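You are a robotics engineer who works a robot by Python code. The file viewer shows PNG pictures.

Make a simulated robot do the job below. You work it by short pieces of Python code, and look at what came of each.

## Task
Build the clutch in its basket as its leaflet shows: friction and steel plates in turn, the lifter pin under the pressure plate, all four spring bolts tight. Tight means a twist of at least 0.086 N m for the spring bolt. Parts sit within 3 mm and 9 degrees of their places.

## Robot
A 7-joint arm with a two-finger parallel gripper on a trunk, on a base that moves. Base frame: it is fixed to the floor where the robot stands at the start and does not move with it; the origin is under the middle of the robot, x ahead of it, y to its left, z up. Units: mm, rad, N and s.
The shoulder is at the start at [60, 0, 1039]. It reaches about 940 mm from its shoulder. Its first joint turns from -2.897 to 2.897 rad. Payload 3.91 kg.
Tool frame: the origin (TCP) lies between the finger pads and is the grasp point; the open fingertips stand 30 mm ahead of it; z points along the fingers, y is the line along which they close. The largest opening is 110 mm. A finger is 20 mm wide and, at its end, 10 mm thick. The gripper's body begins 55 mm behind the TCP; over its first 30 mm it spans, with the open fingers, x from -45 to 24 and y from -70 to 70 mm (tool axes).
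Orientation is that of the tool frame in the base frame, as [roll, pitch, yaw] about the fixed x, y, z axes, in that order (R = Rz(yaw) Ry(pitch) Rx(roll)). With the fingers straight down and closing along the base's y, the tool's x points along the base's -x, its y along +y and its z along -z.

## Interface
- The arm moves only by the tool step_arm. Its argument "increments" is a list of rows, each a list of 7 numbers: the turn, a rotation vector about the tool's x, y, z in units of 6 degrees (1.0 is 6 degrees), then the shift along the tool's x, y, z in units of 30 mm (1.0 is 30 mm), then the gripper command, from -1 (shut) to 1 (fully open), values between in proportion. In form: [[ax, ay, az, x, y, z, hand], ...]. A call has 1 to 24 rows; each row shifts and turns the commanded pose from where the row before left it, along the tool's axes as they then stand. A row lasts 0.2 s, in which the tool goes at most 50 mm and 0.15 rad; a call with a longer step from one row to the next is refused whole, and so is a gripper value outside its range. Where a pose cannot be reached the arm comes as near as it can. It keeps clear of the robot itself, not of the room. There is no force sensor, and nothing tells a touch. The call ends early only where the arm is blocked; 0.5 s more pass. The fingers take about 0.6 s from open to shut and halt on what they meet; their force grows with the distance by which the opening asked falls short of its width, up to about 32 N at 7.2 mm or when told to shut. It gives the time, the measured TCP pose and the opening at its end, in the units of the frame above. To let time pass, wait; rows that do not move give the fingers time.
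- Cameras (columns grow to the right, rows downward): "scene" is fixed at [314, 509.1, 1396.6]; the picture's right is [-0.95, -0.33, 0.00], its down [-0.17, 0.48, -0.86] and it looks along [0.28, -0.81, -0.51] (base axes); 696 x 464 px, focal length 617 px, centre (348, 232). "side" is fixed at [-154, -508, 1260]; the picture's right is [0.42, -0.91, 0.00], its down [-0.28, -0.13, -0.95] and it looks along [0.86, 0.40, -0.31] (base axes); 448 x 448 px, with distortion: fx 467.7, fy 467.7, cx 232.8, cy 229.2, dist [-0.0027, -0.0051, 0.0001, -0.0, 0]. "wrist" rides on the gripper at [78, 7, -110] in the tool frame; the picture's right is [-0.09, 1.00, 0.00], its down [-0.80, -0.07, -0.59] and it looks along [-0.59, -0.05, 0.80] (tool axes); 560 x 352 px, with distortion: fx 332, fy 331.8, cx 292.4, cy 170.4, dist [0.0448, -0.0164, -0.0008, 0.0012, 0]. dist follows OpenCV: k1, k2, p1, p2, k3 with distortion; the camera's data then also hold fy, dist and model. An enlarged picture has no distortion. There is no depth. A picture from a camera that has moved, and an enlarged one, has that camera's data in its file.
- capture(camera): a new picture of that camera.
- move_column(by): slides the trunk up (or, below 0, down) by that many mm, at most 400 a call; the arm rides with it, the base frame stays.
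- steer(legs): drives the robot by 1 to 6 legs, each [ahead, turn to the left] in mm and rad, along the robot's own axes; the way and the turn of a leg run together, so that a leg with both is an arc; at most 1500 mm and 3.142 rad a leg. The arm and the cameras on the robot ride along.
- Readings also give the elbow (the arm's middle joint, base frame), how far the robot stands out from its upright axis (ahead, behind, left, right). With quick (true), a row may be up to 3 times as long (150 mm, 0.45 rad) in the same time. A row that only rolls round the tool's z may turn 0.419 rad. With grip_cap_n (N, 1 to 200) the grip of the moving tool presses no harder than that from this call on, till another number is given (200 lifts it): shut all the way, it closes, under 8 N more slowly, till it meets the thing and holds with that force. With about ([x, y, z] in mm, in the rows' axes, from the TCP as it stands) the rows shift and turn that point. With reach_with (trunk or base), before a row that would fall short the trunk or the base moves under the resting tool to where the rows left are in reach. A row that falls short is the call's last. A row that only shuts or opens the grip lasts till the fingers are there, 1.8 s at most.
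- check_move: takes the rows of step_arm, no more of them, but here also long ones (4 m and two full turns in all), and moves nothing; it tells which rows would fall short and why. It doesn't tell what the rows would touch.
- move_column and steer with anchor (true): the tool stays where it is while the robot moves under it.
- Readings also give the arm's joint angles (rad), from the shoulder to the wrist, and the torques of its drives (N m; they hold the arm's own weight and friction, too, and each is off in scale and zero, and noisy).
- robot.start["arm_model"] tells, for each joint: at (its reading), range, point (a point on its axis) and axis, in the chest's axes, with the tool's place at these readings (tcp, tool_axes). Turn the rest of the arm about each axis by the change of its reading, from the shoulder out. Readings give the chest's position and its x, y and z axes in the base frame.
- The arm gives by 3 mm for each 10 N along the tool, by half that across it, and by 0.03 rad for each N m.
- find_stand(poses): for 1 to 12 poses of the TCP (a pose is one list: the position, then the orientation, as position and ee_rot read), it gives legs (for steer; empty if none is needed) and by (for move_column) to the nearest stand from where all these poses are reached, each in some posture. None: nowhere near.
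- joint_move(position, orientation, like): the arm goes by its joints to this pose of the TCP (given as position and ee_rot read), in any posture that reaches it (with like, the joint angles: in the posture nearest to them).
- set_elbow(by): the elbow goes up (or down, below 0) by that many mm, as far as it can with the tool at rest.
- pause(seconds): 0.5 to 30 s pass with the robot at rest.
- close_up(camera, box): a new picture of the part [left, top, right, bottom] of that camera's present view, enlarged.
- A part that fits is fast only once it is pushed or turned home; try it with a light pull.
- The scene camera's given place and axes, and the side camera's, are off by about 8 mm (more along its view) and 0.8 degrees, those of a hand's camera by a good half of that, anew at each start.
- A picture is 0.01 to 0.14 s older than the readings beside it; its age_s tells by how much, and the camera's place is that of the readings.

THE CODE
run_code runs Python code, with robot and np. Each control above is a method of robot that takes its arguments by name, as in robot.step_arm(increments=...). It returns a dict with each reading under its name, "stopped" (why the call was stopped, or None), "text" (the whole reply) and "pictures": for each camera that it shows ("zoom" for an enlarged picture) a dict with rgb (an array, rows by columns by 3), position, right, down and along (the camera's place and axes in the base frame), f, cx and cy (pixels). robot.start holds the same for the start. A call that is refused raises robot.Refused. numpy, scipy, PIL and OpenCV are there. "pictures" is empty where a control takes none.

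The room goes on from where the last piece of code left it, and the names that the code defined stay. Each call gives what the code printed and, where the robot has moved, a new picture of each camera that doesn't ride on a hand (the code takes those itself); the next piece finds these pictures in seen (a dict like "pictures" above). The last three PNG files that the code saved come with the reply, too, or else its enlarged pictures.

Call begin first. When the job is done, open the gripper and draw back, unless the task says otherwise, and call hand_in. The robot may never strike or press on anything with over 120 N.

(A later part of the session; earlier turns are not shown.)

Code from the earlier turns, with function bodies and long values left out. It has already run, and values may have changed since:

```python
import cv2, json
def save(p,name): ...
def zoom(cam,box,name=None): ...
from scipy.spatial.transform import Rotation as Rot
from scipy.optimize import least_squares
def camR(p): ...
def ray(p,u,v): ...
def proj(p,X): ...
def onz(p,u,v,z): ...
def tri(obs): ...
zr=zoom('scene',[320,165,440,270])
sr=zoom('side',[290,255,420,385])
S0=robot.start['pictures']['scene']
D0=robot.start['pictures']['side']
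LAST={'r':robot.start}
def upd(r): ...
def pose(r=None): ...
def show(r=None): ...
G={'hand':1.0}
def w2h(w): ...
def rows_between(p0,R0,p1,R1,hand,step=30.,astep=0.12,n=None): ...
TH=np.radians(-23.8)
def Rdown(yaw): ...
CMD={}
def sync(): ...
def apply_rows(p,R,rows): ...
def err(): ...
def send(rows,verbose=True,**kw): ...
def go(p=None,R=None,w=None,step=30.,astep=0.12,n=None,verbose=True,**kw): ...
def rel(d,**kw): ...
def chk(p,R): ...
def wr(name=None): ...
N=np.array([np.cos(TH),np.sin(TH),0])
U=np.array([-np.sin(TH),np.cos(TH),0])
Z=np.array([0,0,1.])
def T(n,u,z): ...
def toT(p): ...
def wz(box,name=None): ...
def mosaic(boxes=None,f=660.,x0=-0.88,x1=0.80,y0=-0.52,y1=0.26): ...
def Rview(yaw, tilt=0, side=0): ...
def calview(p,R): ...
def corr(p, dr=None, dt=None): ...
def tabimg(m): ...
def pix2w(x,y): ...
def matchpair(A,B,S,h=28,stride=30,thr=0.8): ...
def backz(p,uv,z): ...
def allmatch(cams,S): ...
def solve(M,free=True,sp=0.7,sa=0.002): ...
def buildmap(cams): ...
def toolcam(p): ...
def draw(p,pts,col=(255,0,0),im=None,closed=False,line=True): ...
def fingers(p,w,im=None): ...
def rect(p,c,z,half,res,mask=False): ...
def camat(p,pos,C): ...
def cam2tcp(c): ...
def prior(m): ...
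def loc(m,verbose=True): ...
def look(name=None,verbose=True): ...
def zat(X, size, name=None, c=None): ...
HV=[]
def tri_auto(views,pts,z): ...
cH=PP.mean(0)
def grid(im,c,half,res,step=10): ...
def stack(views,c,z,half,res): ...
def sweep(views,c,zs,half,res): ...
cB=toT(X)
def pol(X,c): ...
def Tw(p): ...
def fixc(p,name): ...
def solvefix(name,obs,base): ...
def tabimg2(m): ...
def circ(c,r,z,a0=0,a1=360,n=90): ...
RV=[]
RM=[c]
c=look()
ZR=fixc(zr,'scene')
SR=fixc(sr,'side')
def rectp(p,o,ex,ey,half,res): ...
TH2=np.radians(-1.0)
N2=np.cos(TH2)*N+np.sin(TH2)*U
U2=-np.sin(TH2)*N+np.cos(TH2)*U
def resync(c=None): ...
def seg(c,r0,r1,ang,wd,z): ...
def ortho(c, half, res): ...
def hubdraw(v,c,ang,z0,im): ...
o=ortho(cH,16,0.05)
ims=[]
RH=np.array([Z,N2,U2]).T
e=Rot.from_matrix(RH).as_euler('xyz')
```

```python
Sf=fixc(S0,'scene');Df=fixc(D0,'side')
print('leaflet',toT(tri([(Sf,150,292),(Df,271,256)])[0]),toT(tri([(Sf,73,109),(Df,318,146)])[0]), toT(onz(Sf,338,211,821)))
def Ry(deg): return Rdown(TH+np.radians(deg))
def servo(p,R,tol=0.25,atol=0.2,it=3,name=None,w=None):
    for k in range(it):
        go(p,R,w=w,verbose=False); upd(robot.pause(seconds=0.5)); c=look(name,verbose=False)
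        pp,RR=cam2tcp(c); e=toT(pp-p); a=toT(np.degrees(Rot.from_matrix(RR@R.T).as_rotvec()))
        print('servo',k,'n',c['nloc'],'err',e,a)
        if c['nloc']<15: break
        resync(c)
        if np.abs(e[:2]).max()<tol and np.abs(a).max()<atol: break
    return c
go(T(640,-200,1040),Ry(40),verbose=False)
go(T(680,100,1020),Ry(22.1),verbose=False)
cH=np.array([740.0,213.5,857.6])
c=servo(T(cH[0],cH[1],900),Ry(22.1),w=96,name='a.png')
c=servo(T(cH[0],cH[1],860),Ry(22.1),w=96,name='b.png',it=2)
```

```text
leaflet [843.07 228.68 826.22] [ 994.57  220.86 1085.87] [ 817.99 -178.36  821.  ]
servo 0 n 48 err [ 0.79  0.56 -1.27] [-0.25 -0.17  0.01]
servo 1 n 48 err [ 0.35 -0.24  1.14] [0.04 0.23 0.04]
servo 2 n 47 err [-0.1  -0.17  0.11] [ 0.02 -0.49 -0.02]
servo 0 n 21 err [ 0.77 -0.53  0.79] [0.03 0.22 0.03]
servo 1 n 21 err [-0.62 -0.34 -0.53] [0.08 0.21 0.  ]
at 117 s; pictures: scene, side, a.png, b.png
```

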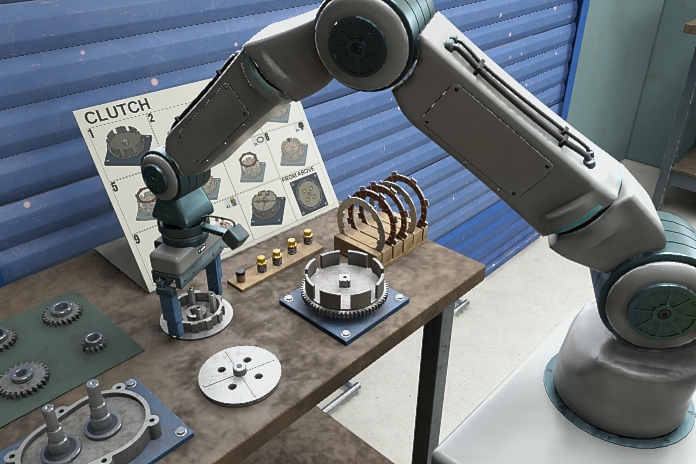

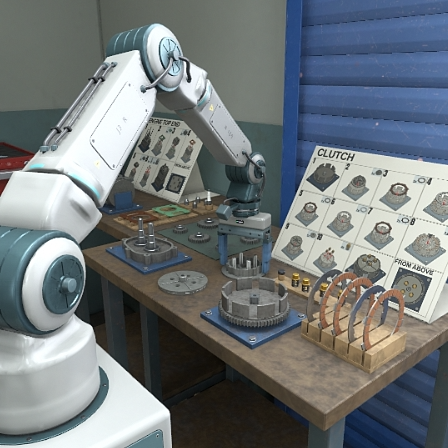

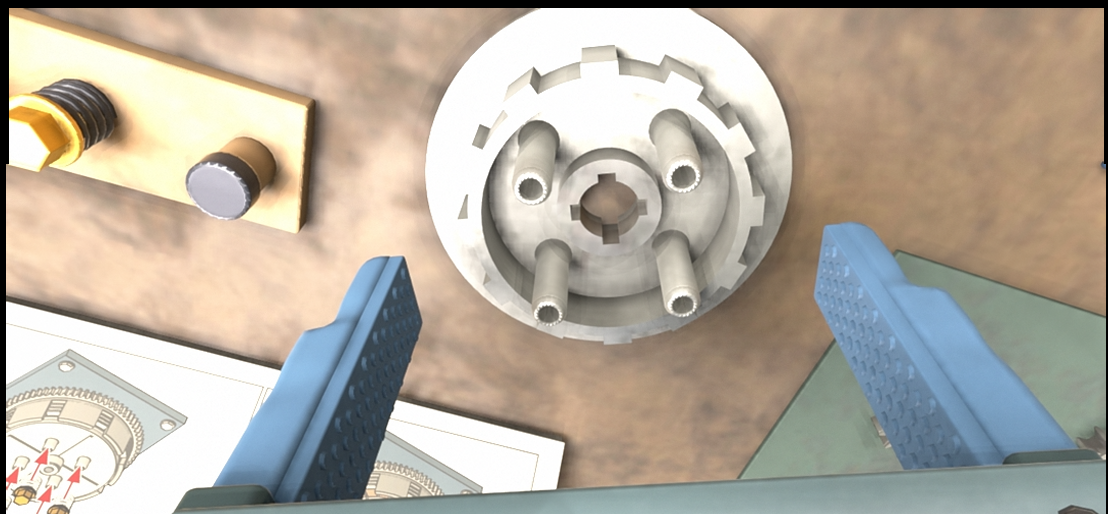

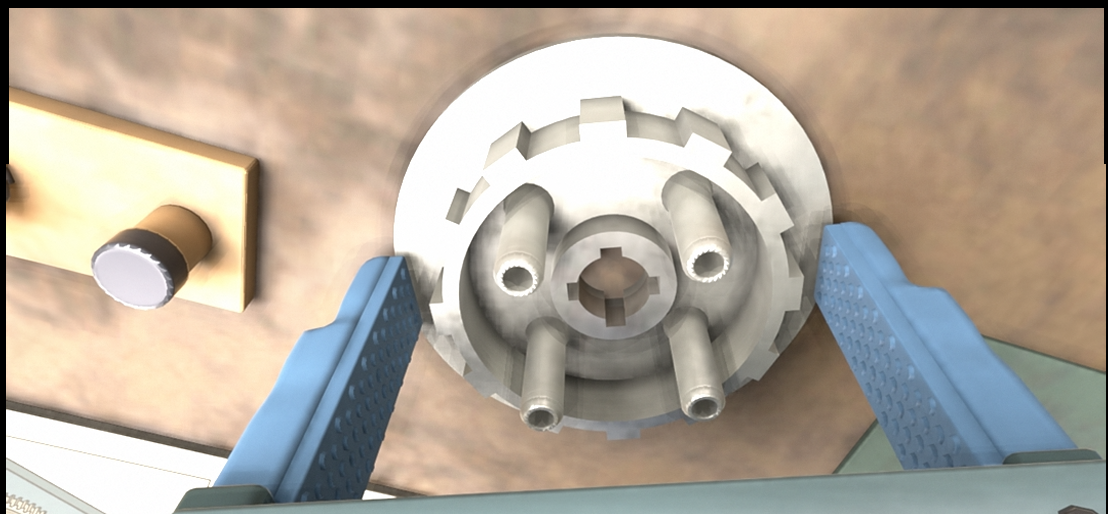

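```python
go(w=86,n=2); go(w=70,n=4)
rel([0,0,10],step=5); rel([0,0,70],step=20)
upd(robot.pause(seconds=0.5)); c=look('a.png')
def rectt(p,c,z,half,res):
    # view in the tool frame on plane z: picture right=+y, picture up=+x (like the hand camera)
    return rectp(toolcam(p),np.array([c[0],c[1],z],float),np.array([0,1.,0]),np.array([1.,0,0]),half,res)
zq=wz([245,100,375,181])
im=grid(rectt(zq,(0,0),859.5-833.8,16,0.05),0,16,0.05,5); 
save(im,'b.png')
```

```text
at [ 760.6 -102.9  859.8] err [-1.92  0.44  0.33] [-0.06  0.07  0.06] grip 86.1 tau [-0.18, -20.88, -1.46, -5.73, 0.0, 0.03, -0.02]
at [ 760.7 -102.9  859.8] err [-1.82  0.44  0.33] [-0.06  0.07  0.06] grip 83.4 tau [-0.39, -20.54, -1.38, -5.74, 0.02, 0.14, -0.07]
at [ 762.7 -102.5  869.5] err [0.18 0.84 0.03] [-0.06  0.13  0.06] grip 83.4 tau [-0.66, -22.12, -1.8, -6.52, -0.03, 0.13, 0.04]
at [ 762.  -103.8  938.2] err [-0.52 -0.46 -1.27] [-0.06  0.13  0.06] grip 83.4 tau [-0.04, -21.19, -1.71, -6.64, -0.04, 0.03, -0.03]
loc n 35 res 0.05 dprior [ 0.31 -0.87  0.15  0.44  0.26  0.23] tcpT [739.48 212.98 938.2 ] -cmd [ 0.11 -0.18 -1.28] [-0.04 -0.02  0.03]
at 122 s; pictures: scene, side, a.png, b.png
```

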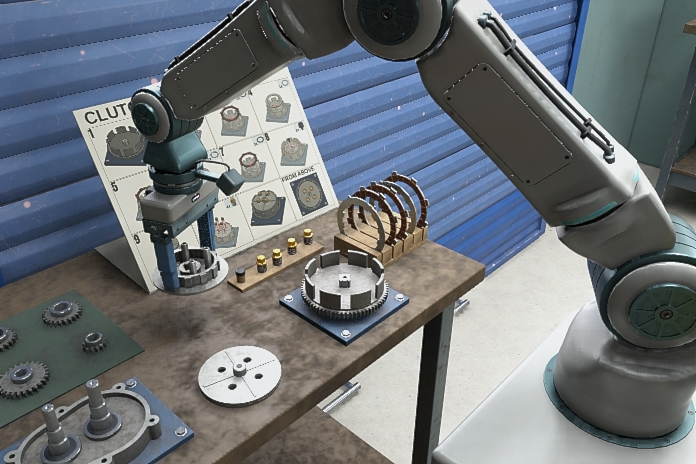

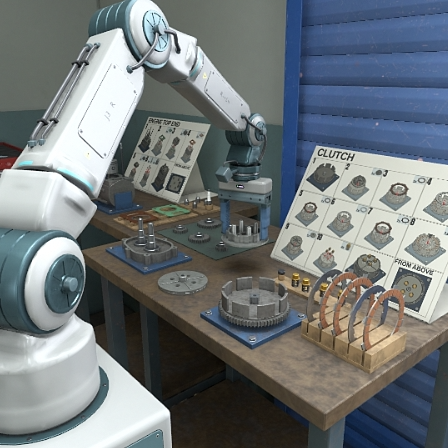

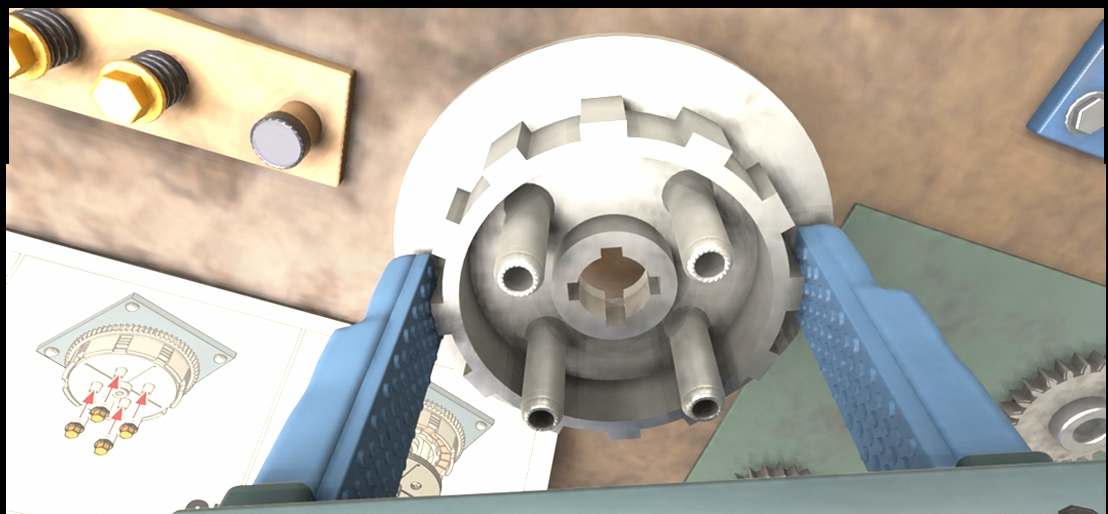

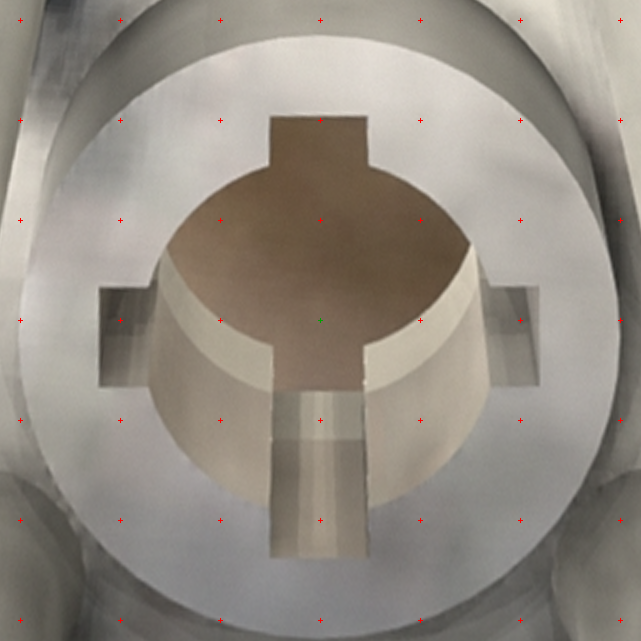

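```python
resync()
AB=-1.0
def tcpfor(c,z,R,off):
    # TCP place so that the held point off (tool frame) is at c,z
    return T(c[0],c[1],z)-R@np.array(off,float)
offH=(-0.85,-0.07,38.5)
rel([0,0,25],verbose=False)
go(tcpfor(cB,925,Ry(AB),offH),Ry(AB),step=25,verbose=False)
c=servo(tcpfor(cB,886,Ry(AB),offH),Ry(AB),name='a.png',it=4)
v=fixc(zoom('scene',[285,215,405,330]),'scene'); save(v,'b.png')
```

```text
servo 0 n 119 err [-0.34  1.97 -0.69] [-0.04  0.09  0.22]
servo 1 n 142 err [ 0.49 -0.7   0.7 ] [-0.01  0.12 -0.27]
servo 2 n 161 err [-0.79 -0.49  0.23] [-0.04 -0.23 -0.02]
servo 3 n 145 err [-0.06  0.29 -0.51] [-0.04 -0.26 -0.02]
at 129 s; pictures: scene, side, a.png, b.png
```

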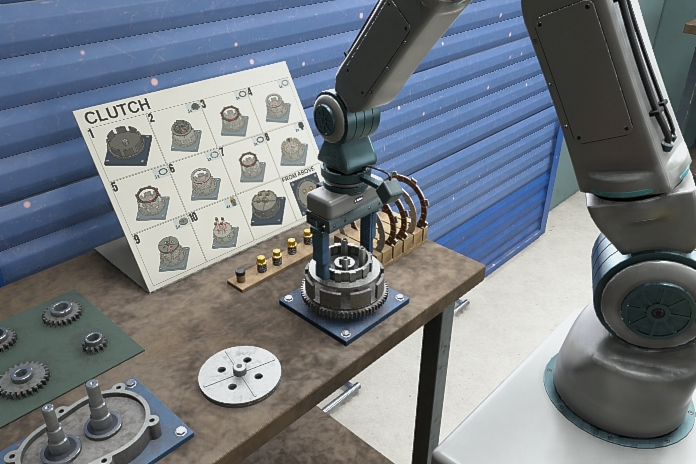

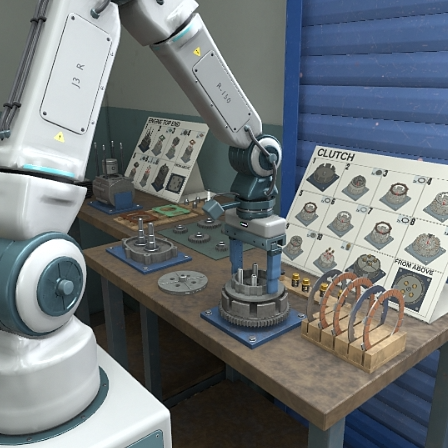

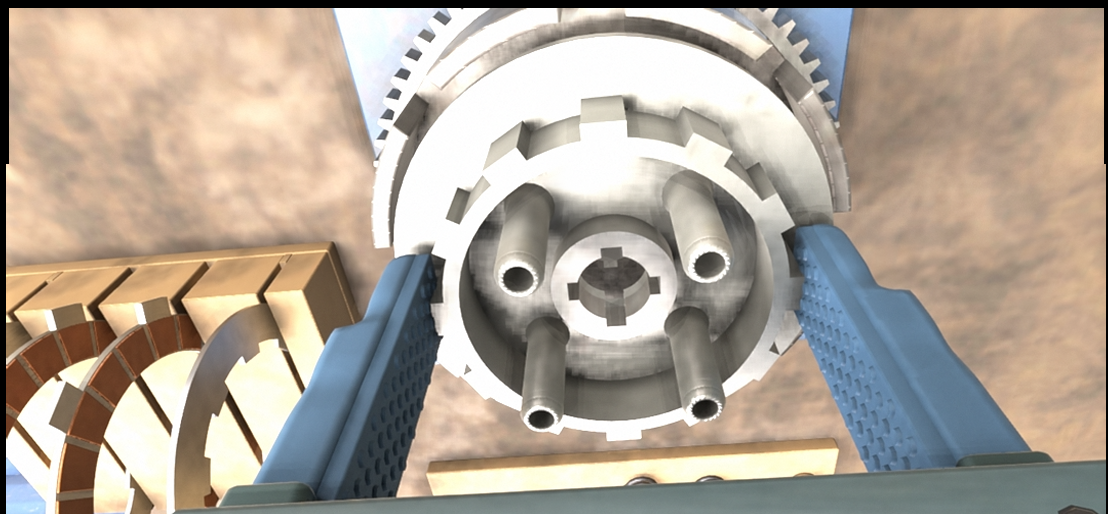

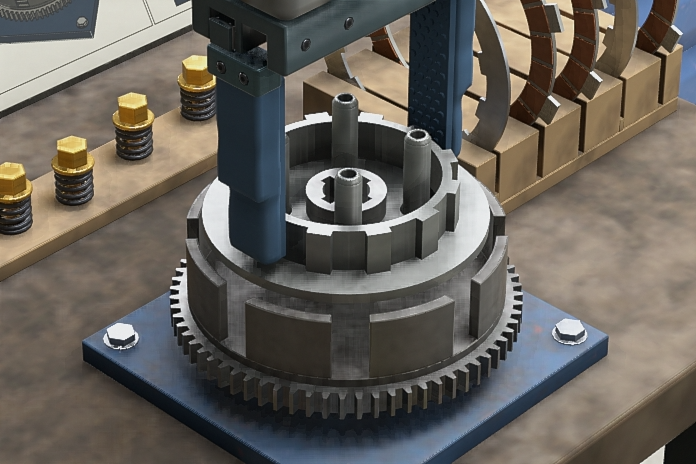

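```python
c=servo(tcpfor(cB,873,Ry(AB),offH),Ry(AB),name='a.png',it=2,atol=0.35,tol=0.3)
z=zat(T(cB[0],cB[1],878),30)
im=rect(z,cB,871,16,0.05); o=ortho(cB,16,0.05); im=draw(o,circ(cB,8.3,871),im=im); im=draw(o,circ(cB,3.5,871),im=im)
for k in range(4): im=draw(o,seg(cB,8,10.3,AB+90*k,3.8,871),im=im)
p,R=cam2tcp(c); zz=p[2]-25.7
im2=rect(z,cB,zz,16,0.05); im2=draw(o,circ(cB,8.8,zz),im=im2)
for k in range(4): im2=draw(o,seg(cB,8.5,11,AB+90*k,4.8,zz),im=im2)
save(np.hstack([im,im2]),'b.png'); show()
```

```text
servo 0 n 129 err [ 0.47 -0.74  0.85] [ 0.3   0.09 -0.03]
servo 1 n 141 err [-0.06  0.37  0.19] [-0.41  0.14 -0.03]
t 131.7 pos [563.5, -210.0, 911.5] rot [-3.134, -0.002, 2.709] grip 83.4 stopped None
  q [-0.431, 0.384, -0.387, 2.166, 0.23, 0.63, -0.103] tau [-0.18, -13.7, -1.28, -5.14, 0.02, 0.03, -0.02] elbow [358.0, -93.3, 1378.2] base [127.0, -58.2, -0.417] chest [128.7, -56.5, 1038.1]
at 132 s; pictures: scene, side, a.png, b.png
```

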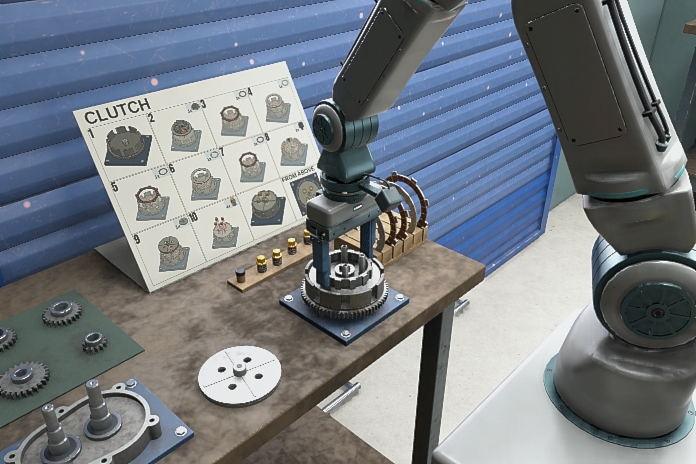

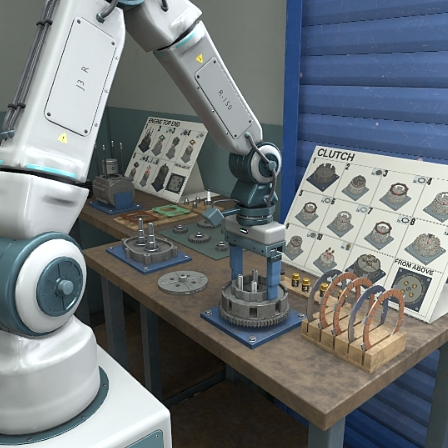

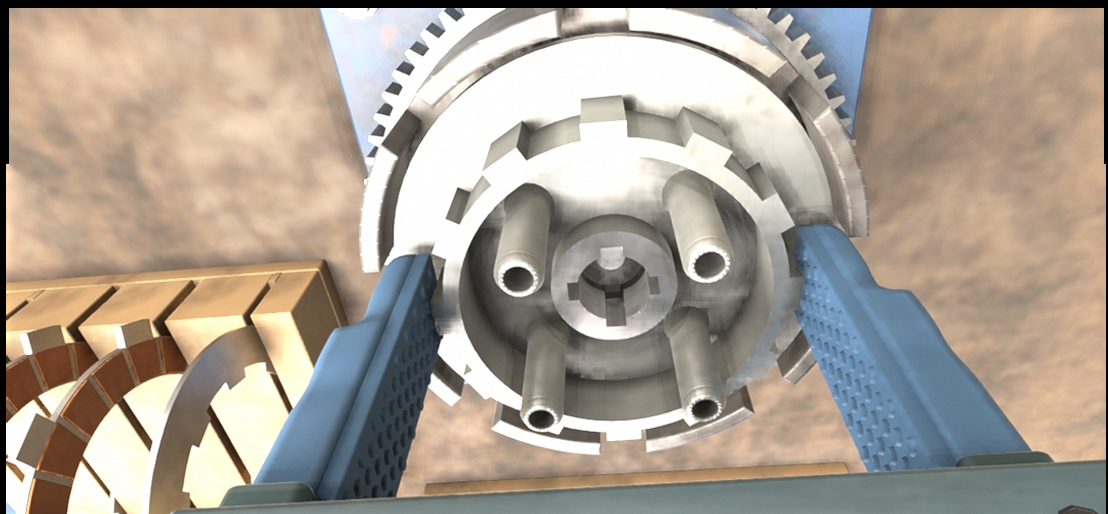

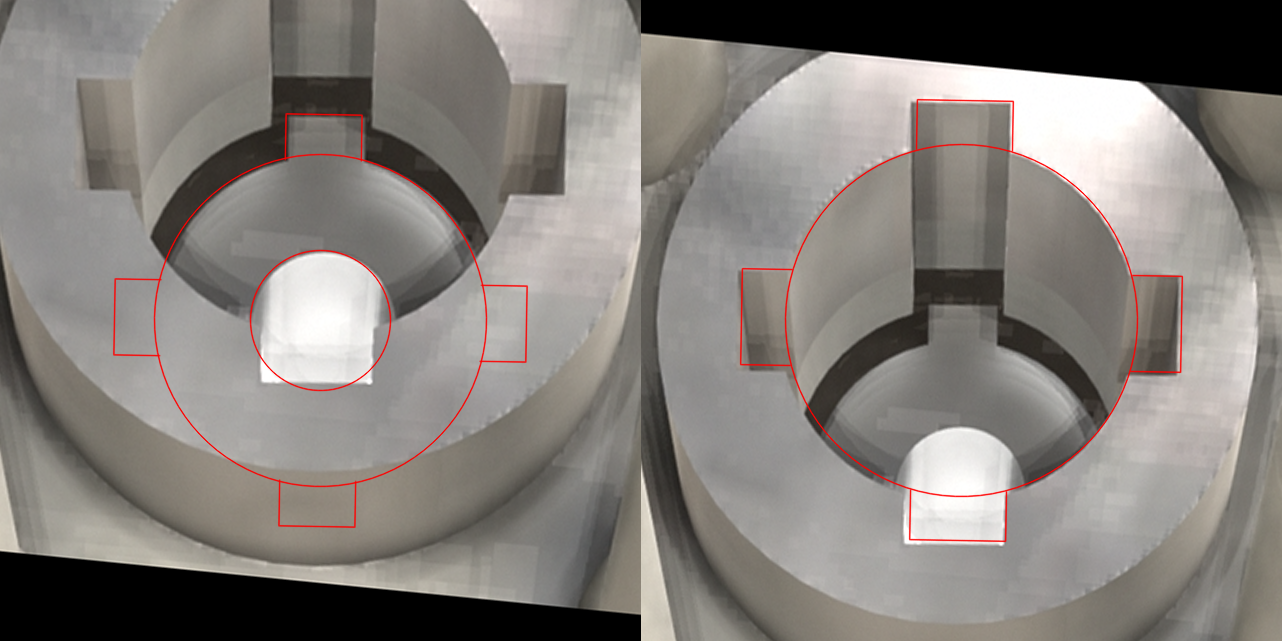

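```python
rel([0,0,-7],step=2.5); c=look()
rel([0,0,-7.5],step=2.5); c=look('a.png')
v=fixc(zoom('scene',[285,215,405,330]),'scene'); save(v,'b.png')
```

```text
at [ 564.1 -209.3  903.7] err [-0.64 -0.31 -0.99] [-0.03 -0.01  0.04] grip 83.4 tau [-0.21, -13.98, -1.36, -5.07, 0.08, 0.13, -0.01]
loc n 129 res 0.06 dprior [ 0.72 -0.2   0.    0.12  0.16  0.52] tcpT [600.78  36.51 903.89] -cmd [-0.28 -0.17 -0.8 ] [-0.04  0.02 -0.  ]
at [ 563.8 -209.6  896.2] err [-0.94 -0.61 -0.99] [-0.03 -0.01 -0.07] grip 83.4 tau [-0.17, -14.13, -1.11, -4.91, 0.06, -0.04, -0.06]
loc n 100 res 0.07 dprior [-0.2  -0.2   0.21  0.57 -0.19  0.64] tcpT [601.2   36.38 896.71] -cmd [ 0.15 -0.3  -0.48] [ 0.   -0.02 -0.01]
at 133 s; pictures: scene, side, a.png, b.png
```

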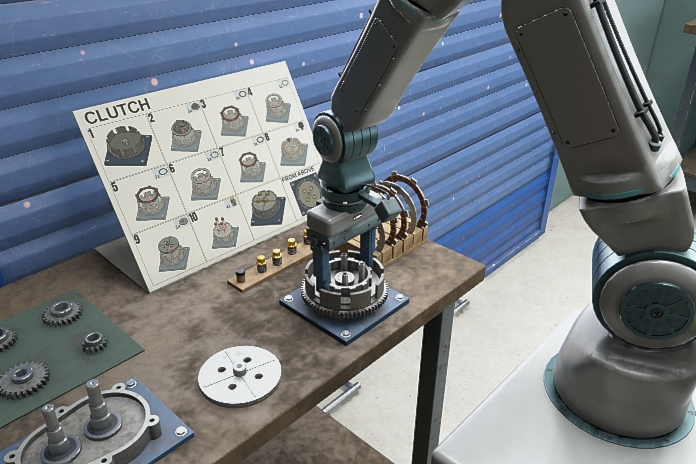

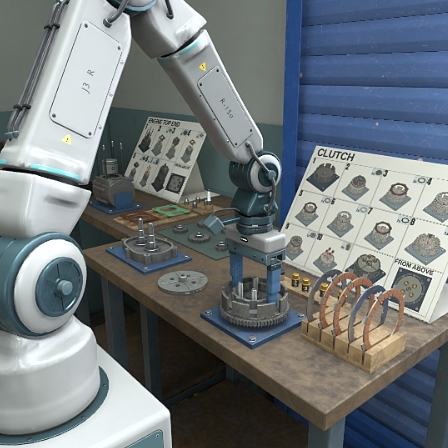

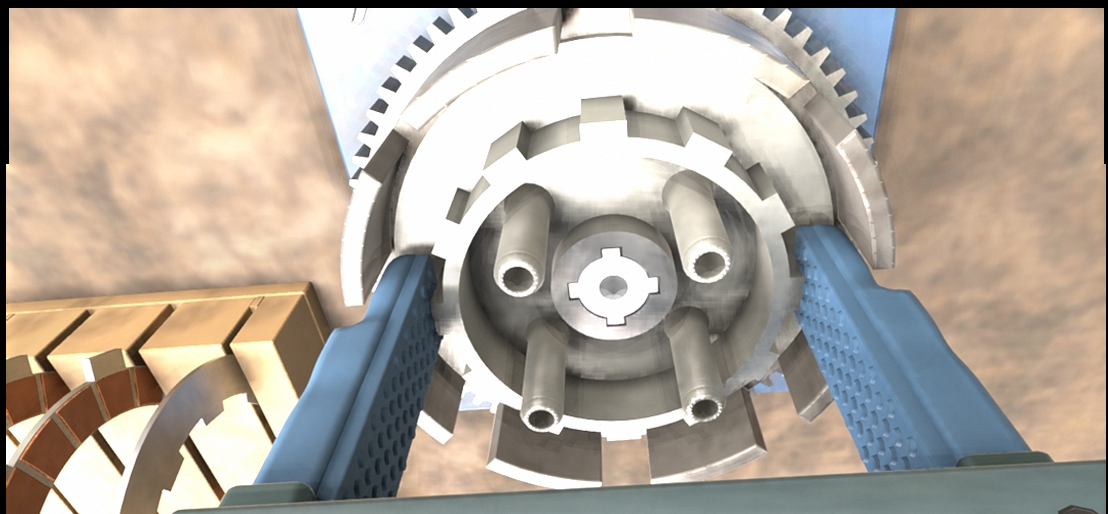

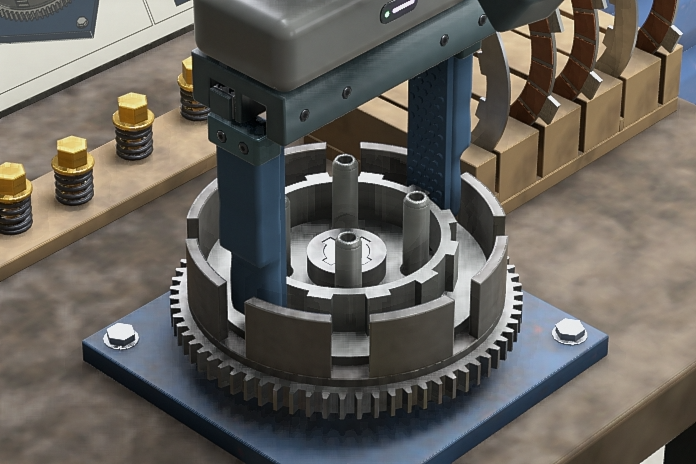

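```python
rel([0,0,-3],step=1.5); c=look()
rel([0,0,2],step=2)
go(w=87.5,n=5)
rel([0,0,25],step=8); rel([0,0,40]); go(w=110,n=2)
c=look('a.png'); resync(); z=zat(T(cB[0],cB[1],880),100)
o=ortho(cB,62,0.15); im=rect(z,cB,878.7,62,0.15)
for k in range(12): im=draw(o,seg(cB,39,42,AB+30*k,8.5,878.7),im=im)
save(im,'b.png')
```

```text
at [ 564.7 -210.3  895.3] err [-0.04 -1.31  1.11] [ 0.28 -0.15 -0.01] grip 83.4 tau [-0.02, -13.06, -0.97, -3.49, -0.2, 0.11, -0.06]
loc n 76 res 0.07 dprior [-0.85  1.29  0.99 -0.13  0.36 -0.08] tcpT [601.29  36.33 895.33] -cmd [ 0.24 -0.35  1.14] [0.26 0.04 0.04]
at [ 564.2 -210.4  895.3] err [-0.54 -1.41 -0.89] [ 0.28 -0.15 -0.13] grip 83.4 tau [-0.03, -14.04, -2.02, -3.89, -0.22, 0.28, -0.01]
at [ 563.3 -209.9  895.3] err [-1.44 -0.91 -0.89] [ 0.02 -0.16  0.04] grip 87.6 tau [-0.65, -13.54, -1.33, -4.5, -0.04, -0.03, 0.01]
at [ 562.9 -207.6  921.3] err [-1.84  1.39  0.11] [ 0.02 -0.16 -0.07] grip 87.6 tau [-0.54, -12.5, -1.19, -5.12, -0.03, 0.09, 0.02]
at [ 563.3 -208.3  959.3] err [-1.44  0.69 -1.89] [ 0.02 -0.16 -0.07] grip 87.6 tau [-0.39, -11.04, -1.16, -5.58, -0.03, 0.07, 0.01]
at [ 563.6 -208.3  958.9] err [-1.14  0.69 -2.29] [ 0.02 -0.16 -0.07] grip 110.1 tau [-0.25, -11.94, -0.93, -5.4, 0.02, 0.01, -0.03]
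loc n 149 res 0.05 dprior [ 0.06 -1.02 -0.36 -0.06  0.26 -0.05] tcpT [599.26  36.94 959.19] -cmd [-1.8   0.26 -2.  ] [ 0.07 -0.16 -0.04]
at 138 s; pictures: scene, side, a.png, b.png
```

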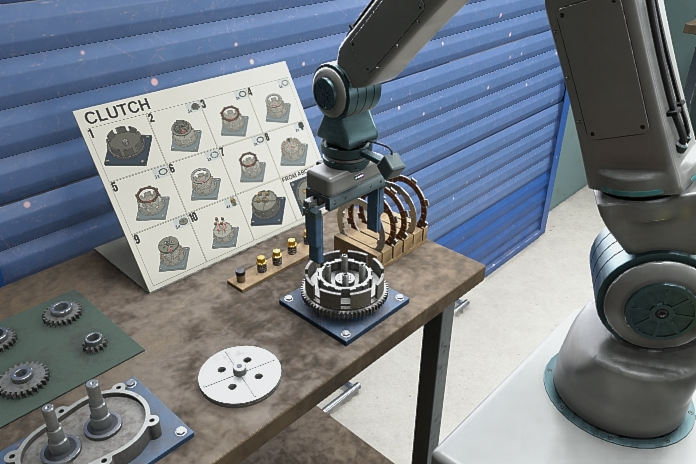

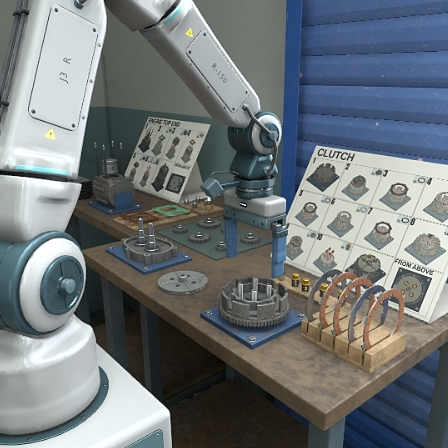

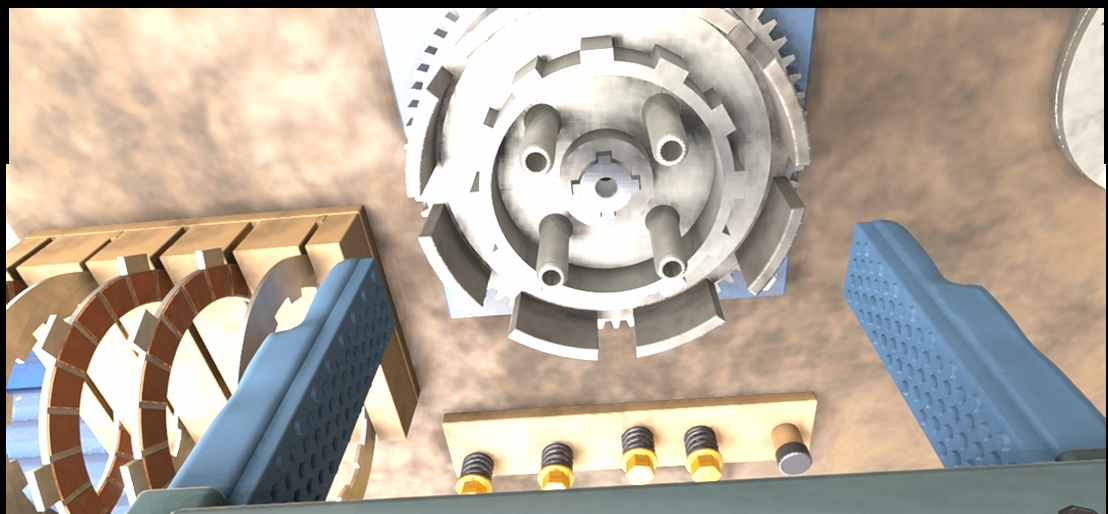

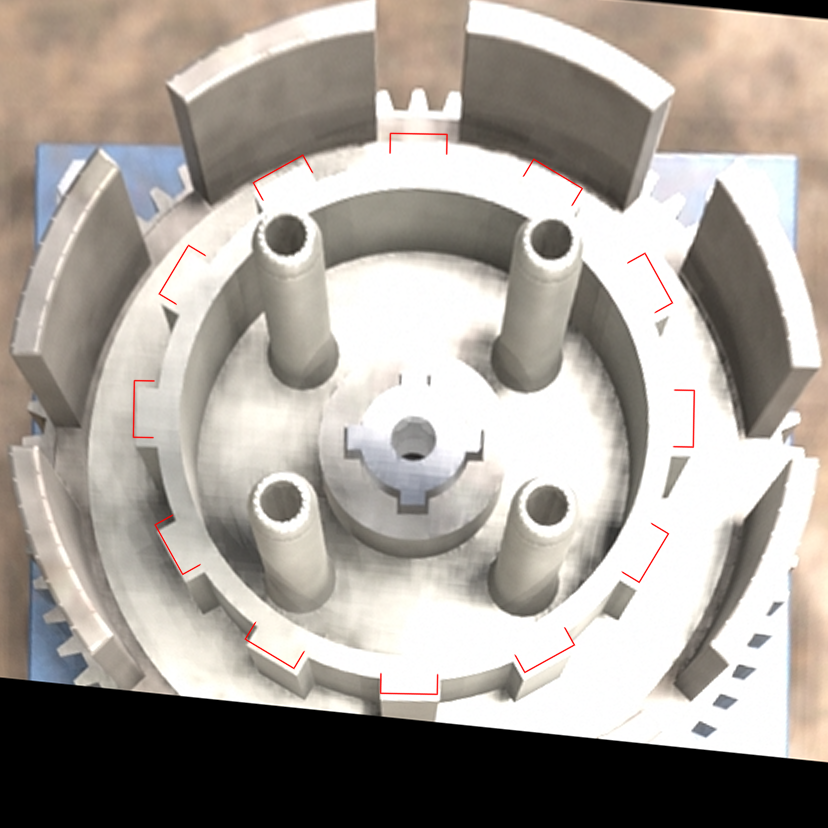

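```python
def path_rows(wps,n=6):
    rows=[];p,R=CMD['p'],CMD['R']
    for p1,R1 in wps:
        rows+=rows_between(p,R,p1,R1,G['hand'],n=n); p,R=p1,R1
    return rows
def Rlev(t): # from Ry(-90) (t=0) to level, pointing along +U (t=90)
    return Rot.from_rotvec(N2*np.radians(t)).as_matrix()@Ry(-90-1.0)
print(np.abs(Rlev(90)-RH).max())
print(robot.check_move(increments=path_rows([(T(600,-100,1030),Rlev(0)),(T(650,-270,1000),Rlev(90)),(T(670,-260,882),Rlev(90)),(T(670,-155,882),Rlev(90))]))['text'])
AM=robot.start['arm_model']
q0=np.array(AM['at']);JP=np.array(AM['point']);JA=np.array(AM['axis']);JA/=np.linalg.norm(JA,axis=1)[:,None];JR=np.array(AM['range'])
def fk(q,chest=None,head=None):
    R=np.eye(3);t=np.zeros(3);pts=[];axs=[]
    for i in range(7):
        pts.append(R@JP[i]+t);axs.append(R@JA[i])
        Ri=Rot.from_rotvec(JA[i]*(q[i]-q0[i])).as_matrix(); t=t+R@(JP[i]-Ri@JP[i]); R=R@Ri
    p=R@np.array(AM['tcp'])+t; Rt=R@np.array(AM['tool_axes']).T
    if chest is None: chest=np.array(LAST['r']['chest position']); Cm=np.array(LAST['r']['chest axes']).T
    else: Cm=Rot.from_euler('z',head).as_matrix()
    return Cm@p+chest,Cm@Rt,np.array(pts)@Cm.T+chest,np.array(axs)@Cm.T
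p,R,pts,axs=fk(LAST['r']['joint angles']); print(p,LAST['r']['position'])
def ik(p,R,qi,chest,head):
    def f(q):
        a,b,_,_=fk(q,chest,head); return np.r_[(a-p),Rot.from_matrix(b@R.T).as_rotvec()*300,(q-qi)*0.5]
    s=least_squares(f,np.clip(qi,JR[:,0]+.01,JR[:,1]-.01),bounds=(JR[:,0],JR[:,1])); return s.x,np.linalg.norm(s.fun[:6])
for n_,u_,z_ in ((140,0,1039),(180,-100,1039),(200,-200,1039),(200,-200,940),(200,-300,1039),(180,-250,940)):
    ch=T(n_,u_,z_); q=np.array(LAST['r']['joint angles']); print('stand',n_,u_,z_)
    for p,R in [(T(602,36,910),Ry(-1)),(T(602,36,910),Ry(-91)),(T(600,-100,1030),Rlev(0)),(T(620,-180,1030),Rlev(45)),(T(670,-260,1000),Rlev(90)),(T(670,-260,882),Rlev(90)),(T(670,-155,882),Rlev(90))]:
        q,e=ik(p,R,q,ch,TH); print('   ',q,round(e,1),'elbow',toT(fk(q,ch,TH)[2][3]))
```

```text
2.220446049250313e-16
every row is in reach
[ 562.33 -208.43  958.22] [563.6, -208.3, 958.9]
stand 140 0 1039
    [-0.43  0.39 -0.4   2.16  0.25  0.63 -0.13] 0.0 elbow [ 367.79   60.85 1376.62]
    [-0.76  0.49 -0.8   2.16  0.55  0.7   1.17] 0.0 elbow [ 365.35  119.41 1361.86]
    [-0.62  0.3  -1.    2.01  0.3   0.99  1.05] 0.0 elbow [ 325.33   49.79 1396.29]
    [ 0.17  0.63 -0.7   1.67  0.85  1.71  0.48] 0.0 elbow [ 438.36  -64.75 1330.25]
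    [0.98 1.13 0.39 1.11 0.82 2.01 0.9 ] 0.0 elbow [ 412.63 -289.23 1169.13]
    [0.94 1.35 0.34 1.   0.74 1.97 0.78] 0.0 elbow [ 432.38 -299.27 1086.12]
    [0.89 1.21 0.38 1.39 0.78 1.72 0.64] 0.0 elbow [ 441.27 -278.22 1139.9 ]
stand 180 -100 1039
    [-0.69  0.36 -0.38  2.22  0.23  0.6   0.16] 0.0 elbow [ 377.11   -5.35 1382.63]
    [-1.03  0.45 -0.78  2.22  0.52  0.66  1.46] 0.0 elbow [ 359.95   47.25 1370.32]
    [-0.94  0.1  -0.99  2.17  0.1   0.93  1.48] 0.0 elbow [ 298.97  -72.39 1415.31]
    [-0.1   0.43 -0.78  2.    0.86  1.53  0.51] 0.0 elbow [ 424.32 -107.65 1373.38]
    [ 0.66  0.88 -0.07  1.6   1.02  2.01  0.52] 0.0 elbow [ 488.66 -295.99 1252.48]
    [ 0.66  1.12 -0.07  1.51  0.98  1.92  0.38] 0.0 elbow [ 521.98 -322.01 1169.39]
    [ 0.54  1.04 -0.01  1.76  1.07  1.75  0.29] 0.0 elbow [ 537.6  -277.8  1199.09]
stand 200 -200 1039
    [-0.9   0.41 -0.35  2.12  0.23  0.64  0.41] 0.0 elbow [ 384.55  -63.63 1373.26]
    [-1.23  0.5  -0.75  2.12  0.52  0.71  1.72] 0.0 elbow [ 353.9   -14.76 1359.48]
    [-1.17  0.07 -0.91  2.18  0.06  0.92  1.81] 0.0 elbow [ 306.25 -167.7  1416.71]
    [-0.43  0.29 -0.86  2.19  0.94  1.36  0.63] 0.0 elbow [ 390.92 -171.92 1396.66]
    [ 0.31  0.78 -0.35  1.9   1.16  2.01  0.33] 0.0 elbow [ 535.85 -301.22 1282.9 ]
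    [ 0.34  1.06 -0.3   1.81  1.17  1.93  0.15] 0.0 elbow [ 585.15 -325.65 1194.86]
    [ 0.19  1.   -0.22  1.98  1.31  1.8   0.12] 0.0 elbow [ 591.84 -270.68 1214.2 ]
stand 200 -200 940
    [-0.87  0.22 -0.3   2.03  0.09  0.9   0.54] 0.0 elbow [ 345.52 -115.54 1302.49]
    [-1.11  0.25 -0.57  2.03  0.17  0.91  2.03] 0.0 elbow [ 334.27  -97.64 1300.35]
    [-0.99 -0.08 -0.66  1.99 -0.05  1.22  1.94] 0.0 elbow [ 278.41 -214.19 1321.2 ]
    [-0.52  0.08 -0.9   2.05  0.79  1.45  0.94] 0.0 elbow [ 321.11 -198.87 1316.98]
    [ 0.41  0.56 -0.22  1.89  1.17  2.01  0.57] 0.0 elbow [ 471.07 -300.22 1242.06]
    [ 0.42  0.8  -0.2   1.89  1.12  1.91  0.34] 0.0 elbow [ 530.03 -329.57 1176.89]
    [ 0.27  0.73 -0.12  2.06  1.27  1.76  0.31] 0.0 elbow [ 530.63 -280.94 1196.97]
stand 200 -300 1039
    [-1.04  0.53 -0.34  1.9   0.25  0.74  0.58] 0.0 elbow [ 383.93 -112.72 1347.88]
    [-1.33  0.63 -0.72  1.9   0.56  0.82  1.9 ] 0.0 elbow [ 343.38  -67.45 1330.21]
    [-1.36  0.21 -0.92  2.06  0.21  0.96  1.92] 0.0 elbow [ 311.18 -206.46 1405.71]
    [-0.77  0.24 -0.93  2.25  1.08  1.21  0.77] 0.0 elbow [ 361.86 -242.88 1402.61]
    [-0.04  0.76 -0.52  2.06  1.37  2.01  0.28] 0.0 elbow [ 546.5  -308.   1291.34]
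    [ 0.01  1.05 -0.44  1.97  1.39  1.97  0.08] 0.0 elbow [ 606.87 -320.35 1197.34]
    [-0.15  1.   -0.33  2.07  1.58  1.85  0.1 ] 0.0 elbow [ 597.75 -262.04 1213.05]
stand 180 -250 940
    [-0.94  0.33 -0.32  1.88  0.13  0.95  0.57] 0.0 elbow [ 343.63 -129.68 1287.32]
    [-1.21  0.39 -0.67  1.88  0.29  0.98  2.  ] 0.0 elbow [ 322.26  -98.66 1280.84]
    [-1.14  0.04 -0.76  1.89  0.03  1.22  1.95] 0.0 elbow [ 281.12 -223.25 1318.74]
    [-0.68  0.11 -0.93  2.03  0.86  1.39  1.01] 0.0 elbow [ 307.86 -233.93 1315.48]
    [ 0.18  0.57 -0.37  1.92  1.3   2.01  0.58] 0.0 elbow [ 467.46 -304.35 1241.9 ]
    [ 0.2   0.81 -0.33  1.92  1.27  1.95  0.32] 0.0 elbow [ 532.24 -322.89 1174.75]
    [ 0.04  0.75 -0.25  2.05  1.43  1.8   0.32] 0.0 elbow [ 525.73 -271.91 1192.39]
at 138 s; pictures: scene, side
```

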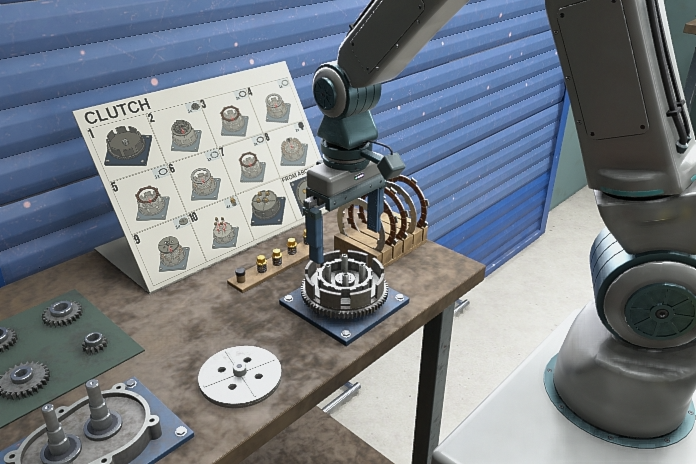

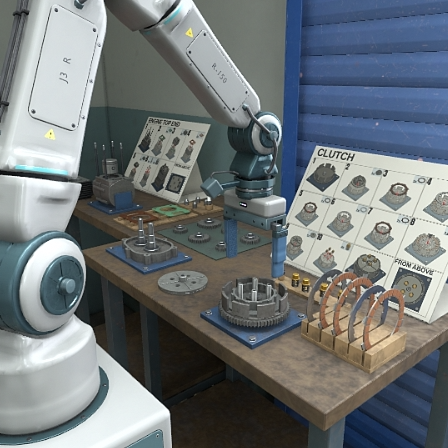

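```python
go(T(600,0,1020),Ry(-30),verbose=False)
go(T(600,-100,1040),Rlev(0),w=50,verbose=False)
go(T(630,-230,1040),Rlev(45),verbose=False); show()
go(T(665,-270,980),Rlev(90),verbose=False); show()
go(T(670,-260,900),Rlev(90),step=20); show()
upd(robot.pause(seconds=0.5)); c=look('a.png')
```

```text
t 144.1 pos [486.3, -465.8, 1041.4] rot [-3.139, -0.784, 1.144] grip 50.0 stopped None
  q [0.319, 0.686, -0.611, 1.487, 0.817, 1.787, 0.511] tau [-0.14, -18.86, -3.46, -5.41, 0.47, 0.66, 0.01] elbow [363.7, -276.3, 1311.9] base [127.0, -58.2, -0.417] chest [128.7, -56.1, 1038.3]
t 146.2 pos [499.4, -517.2, 979.8] rot [-1.983, -1.566, -0.022] grip 50.0 stopped None
  q [0.99, 1.176, 0.393, 1.082, 0.787, 2.012, 0.887] tau [-0.9, -23.19, 3.95, -4.95, 0.96, 0.84, 0.0] elbow [257.9, -438.8, 1152.0] base [127.0, -58.2, -0.417] chest [128.8, -57.1, 1038.3]
at [ 509.7 -509.3  899.7] err [ 1.6  -1.04 -0.3 ] [ 0.14  0.07 -0.08] grip 50.0 tau [-0.33, -24.52, 4.88, -4.23, 0.81, 0.71, -0.04]
t 147.6 pos [509.7, -509.3, 899.7] rot [-0.896, -1.568, -1.109] grip 50.0 stopped None
  q [1.016, 1.346, 0.508, 1.021, 0.644, 1.925, 0.867] tau [-0.33, -24.52, 4.88, -4.23, 0.81, 0.71, -0.04] elbow [254.5, -449.6, 1094.7] base [127.0, -58.2, -0.417] chest [129.5, -58.4, 1035.7]
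loc n 56 res 0.14 dprior [ 2.23 -0.23  0.17  0.11  0.53  0.13] tcpT [ 671.53 -259.19  900.73] -cmd [1.53 0.81 0.73] [0.15 0.17 0.06]
at 148 s; pictures: scene, side, a.png
```

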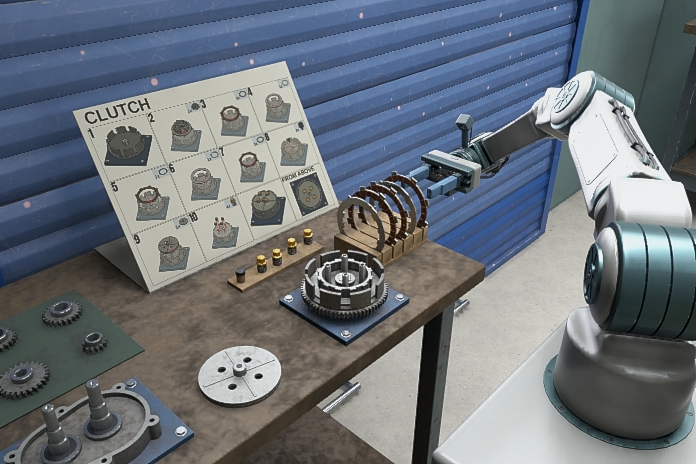

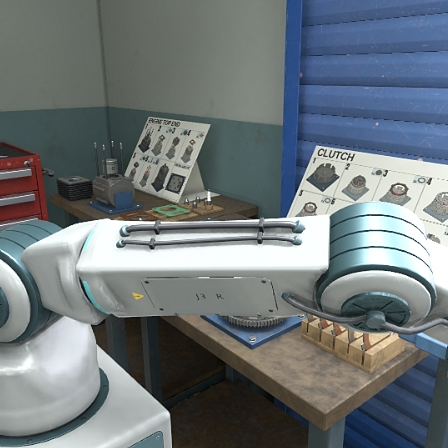

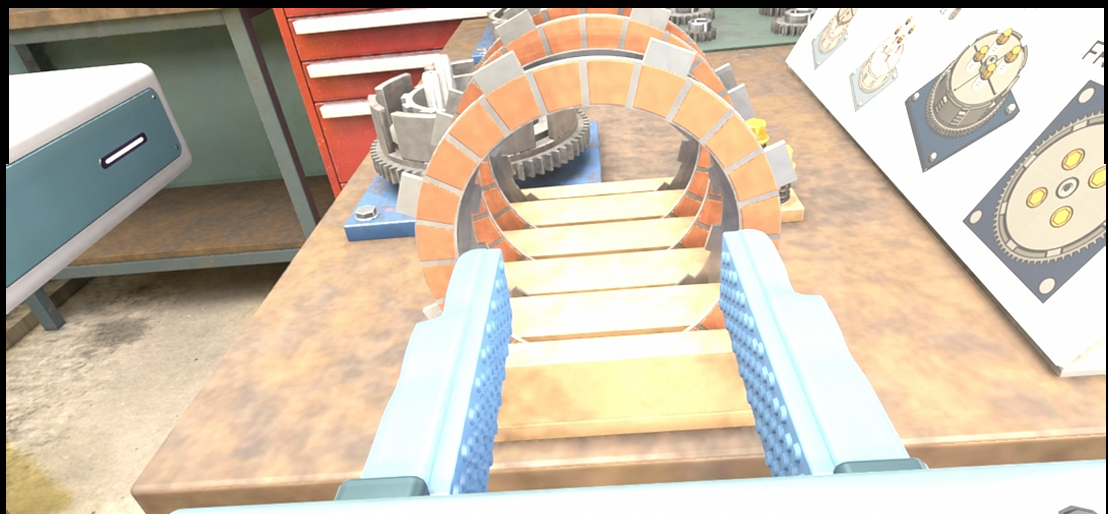

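```python
resync()
zA=zat(T(670,-182,905),85)
ims=[grid(rectp(v,T(670,-183.5,882),N2,Z,65,0.16),0,65,0.16) for v in (zA,RV[3])]
save(np.hstack(ims),'a.png'); save(cv2.resize(zA['rgb'],None,fx=2,fy=2,interpolation=cv2.INTER_CUBIC),'b.png'); save(cv2.resize(RV[3]['rgb'],None,fx=2,fy=2,interpolation=cv2.INTER_CUBIC),'c.png')
```

```text
at 148 s; pictures: a.png, b.png, c.png
```

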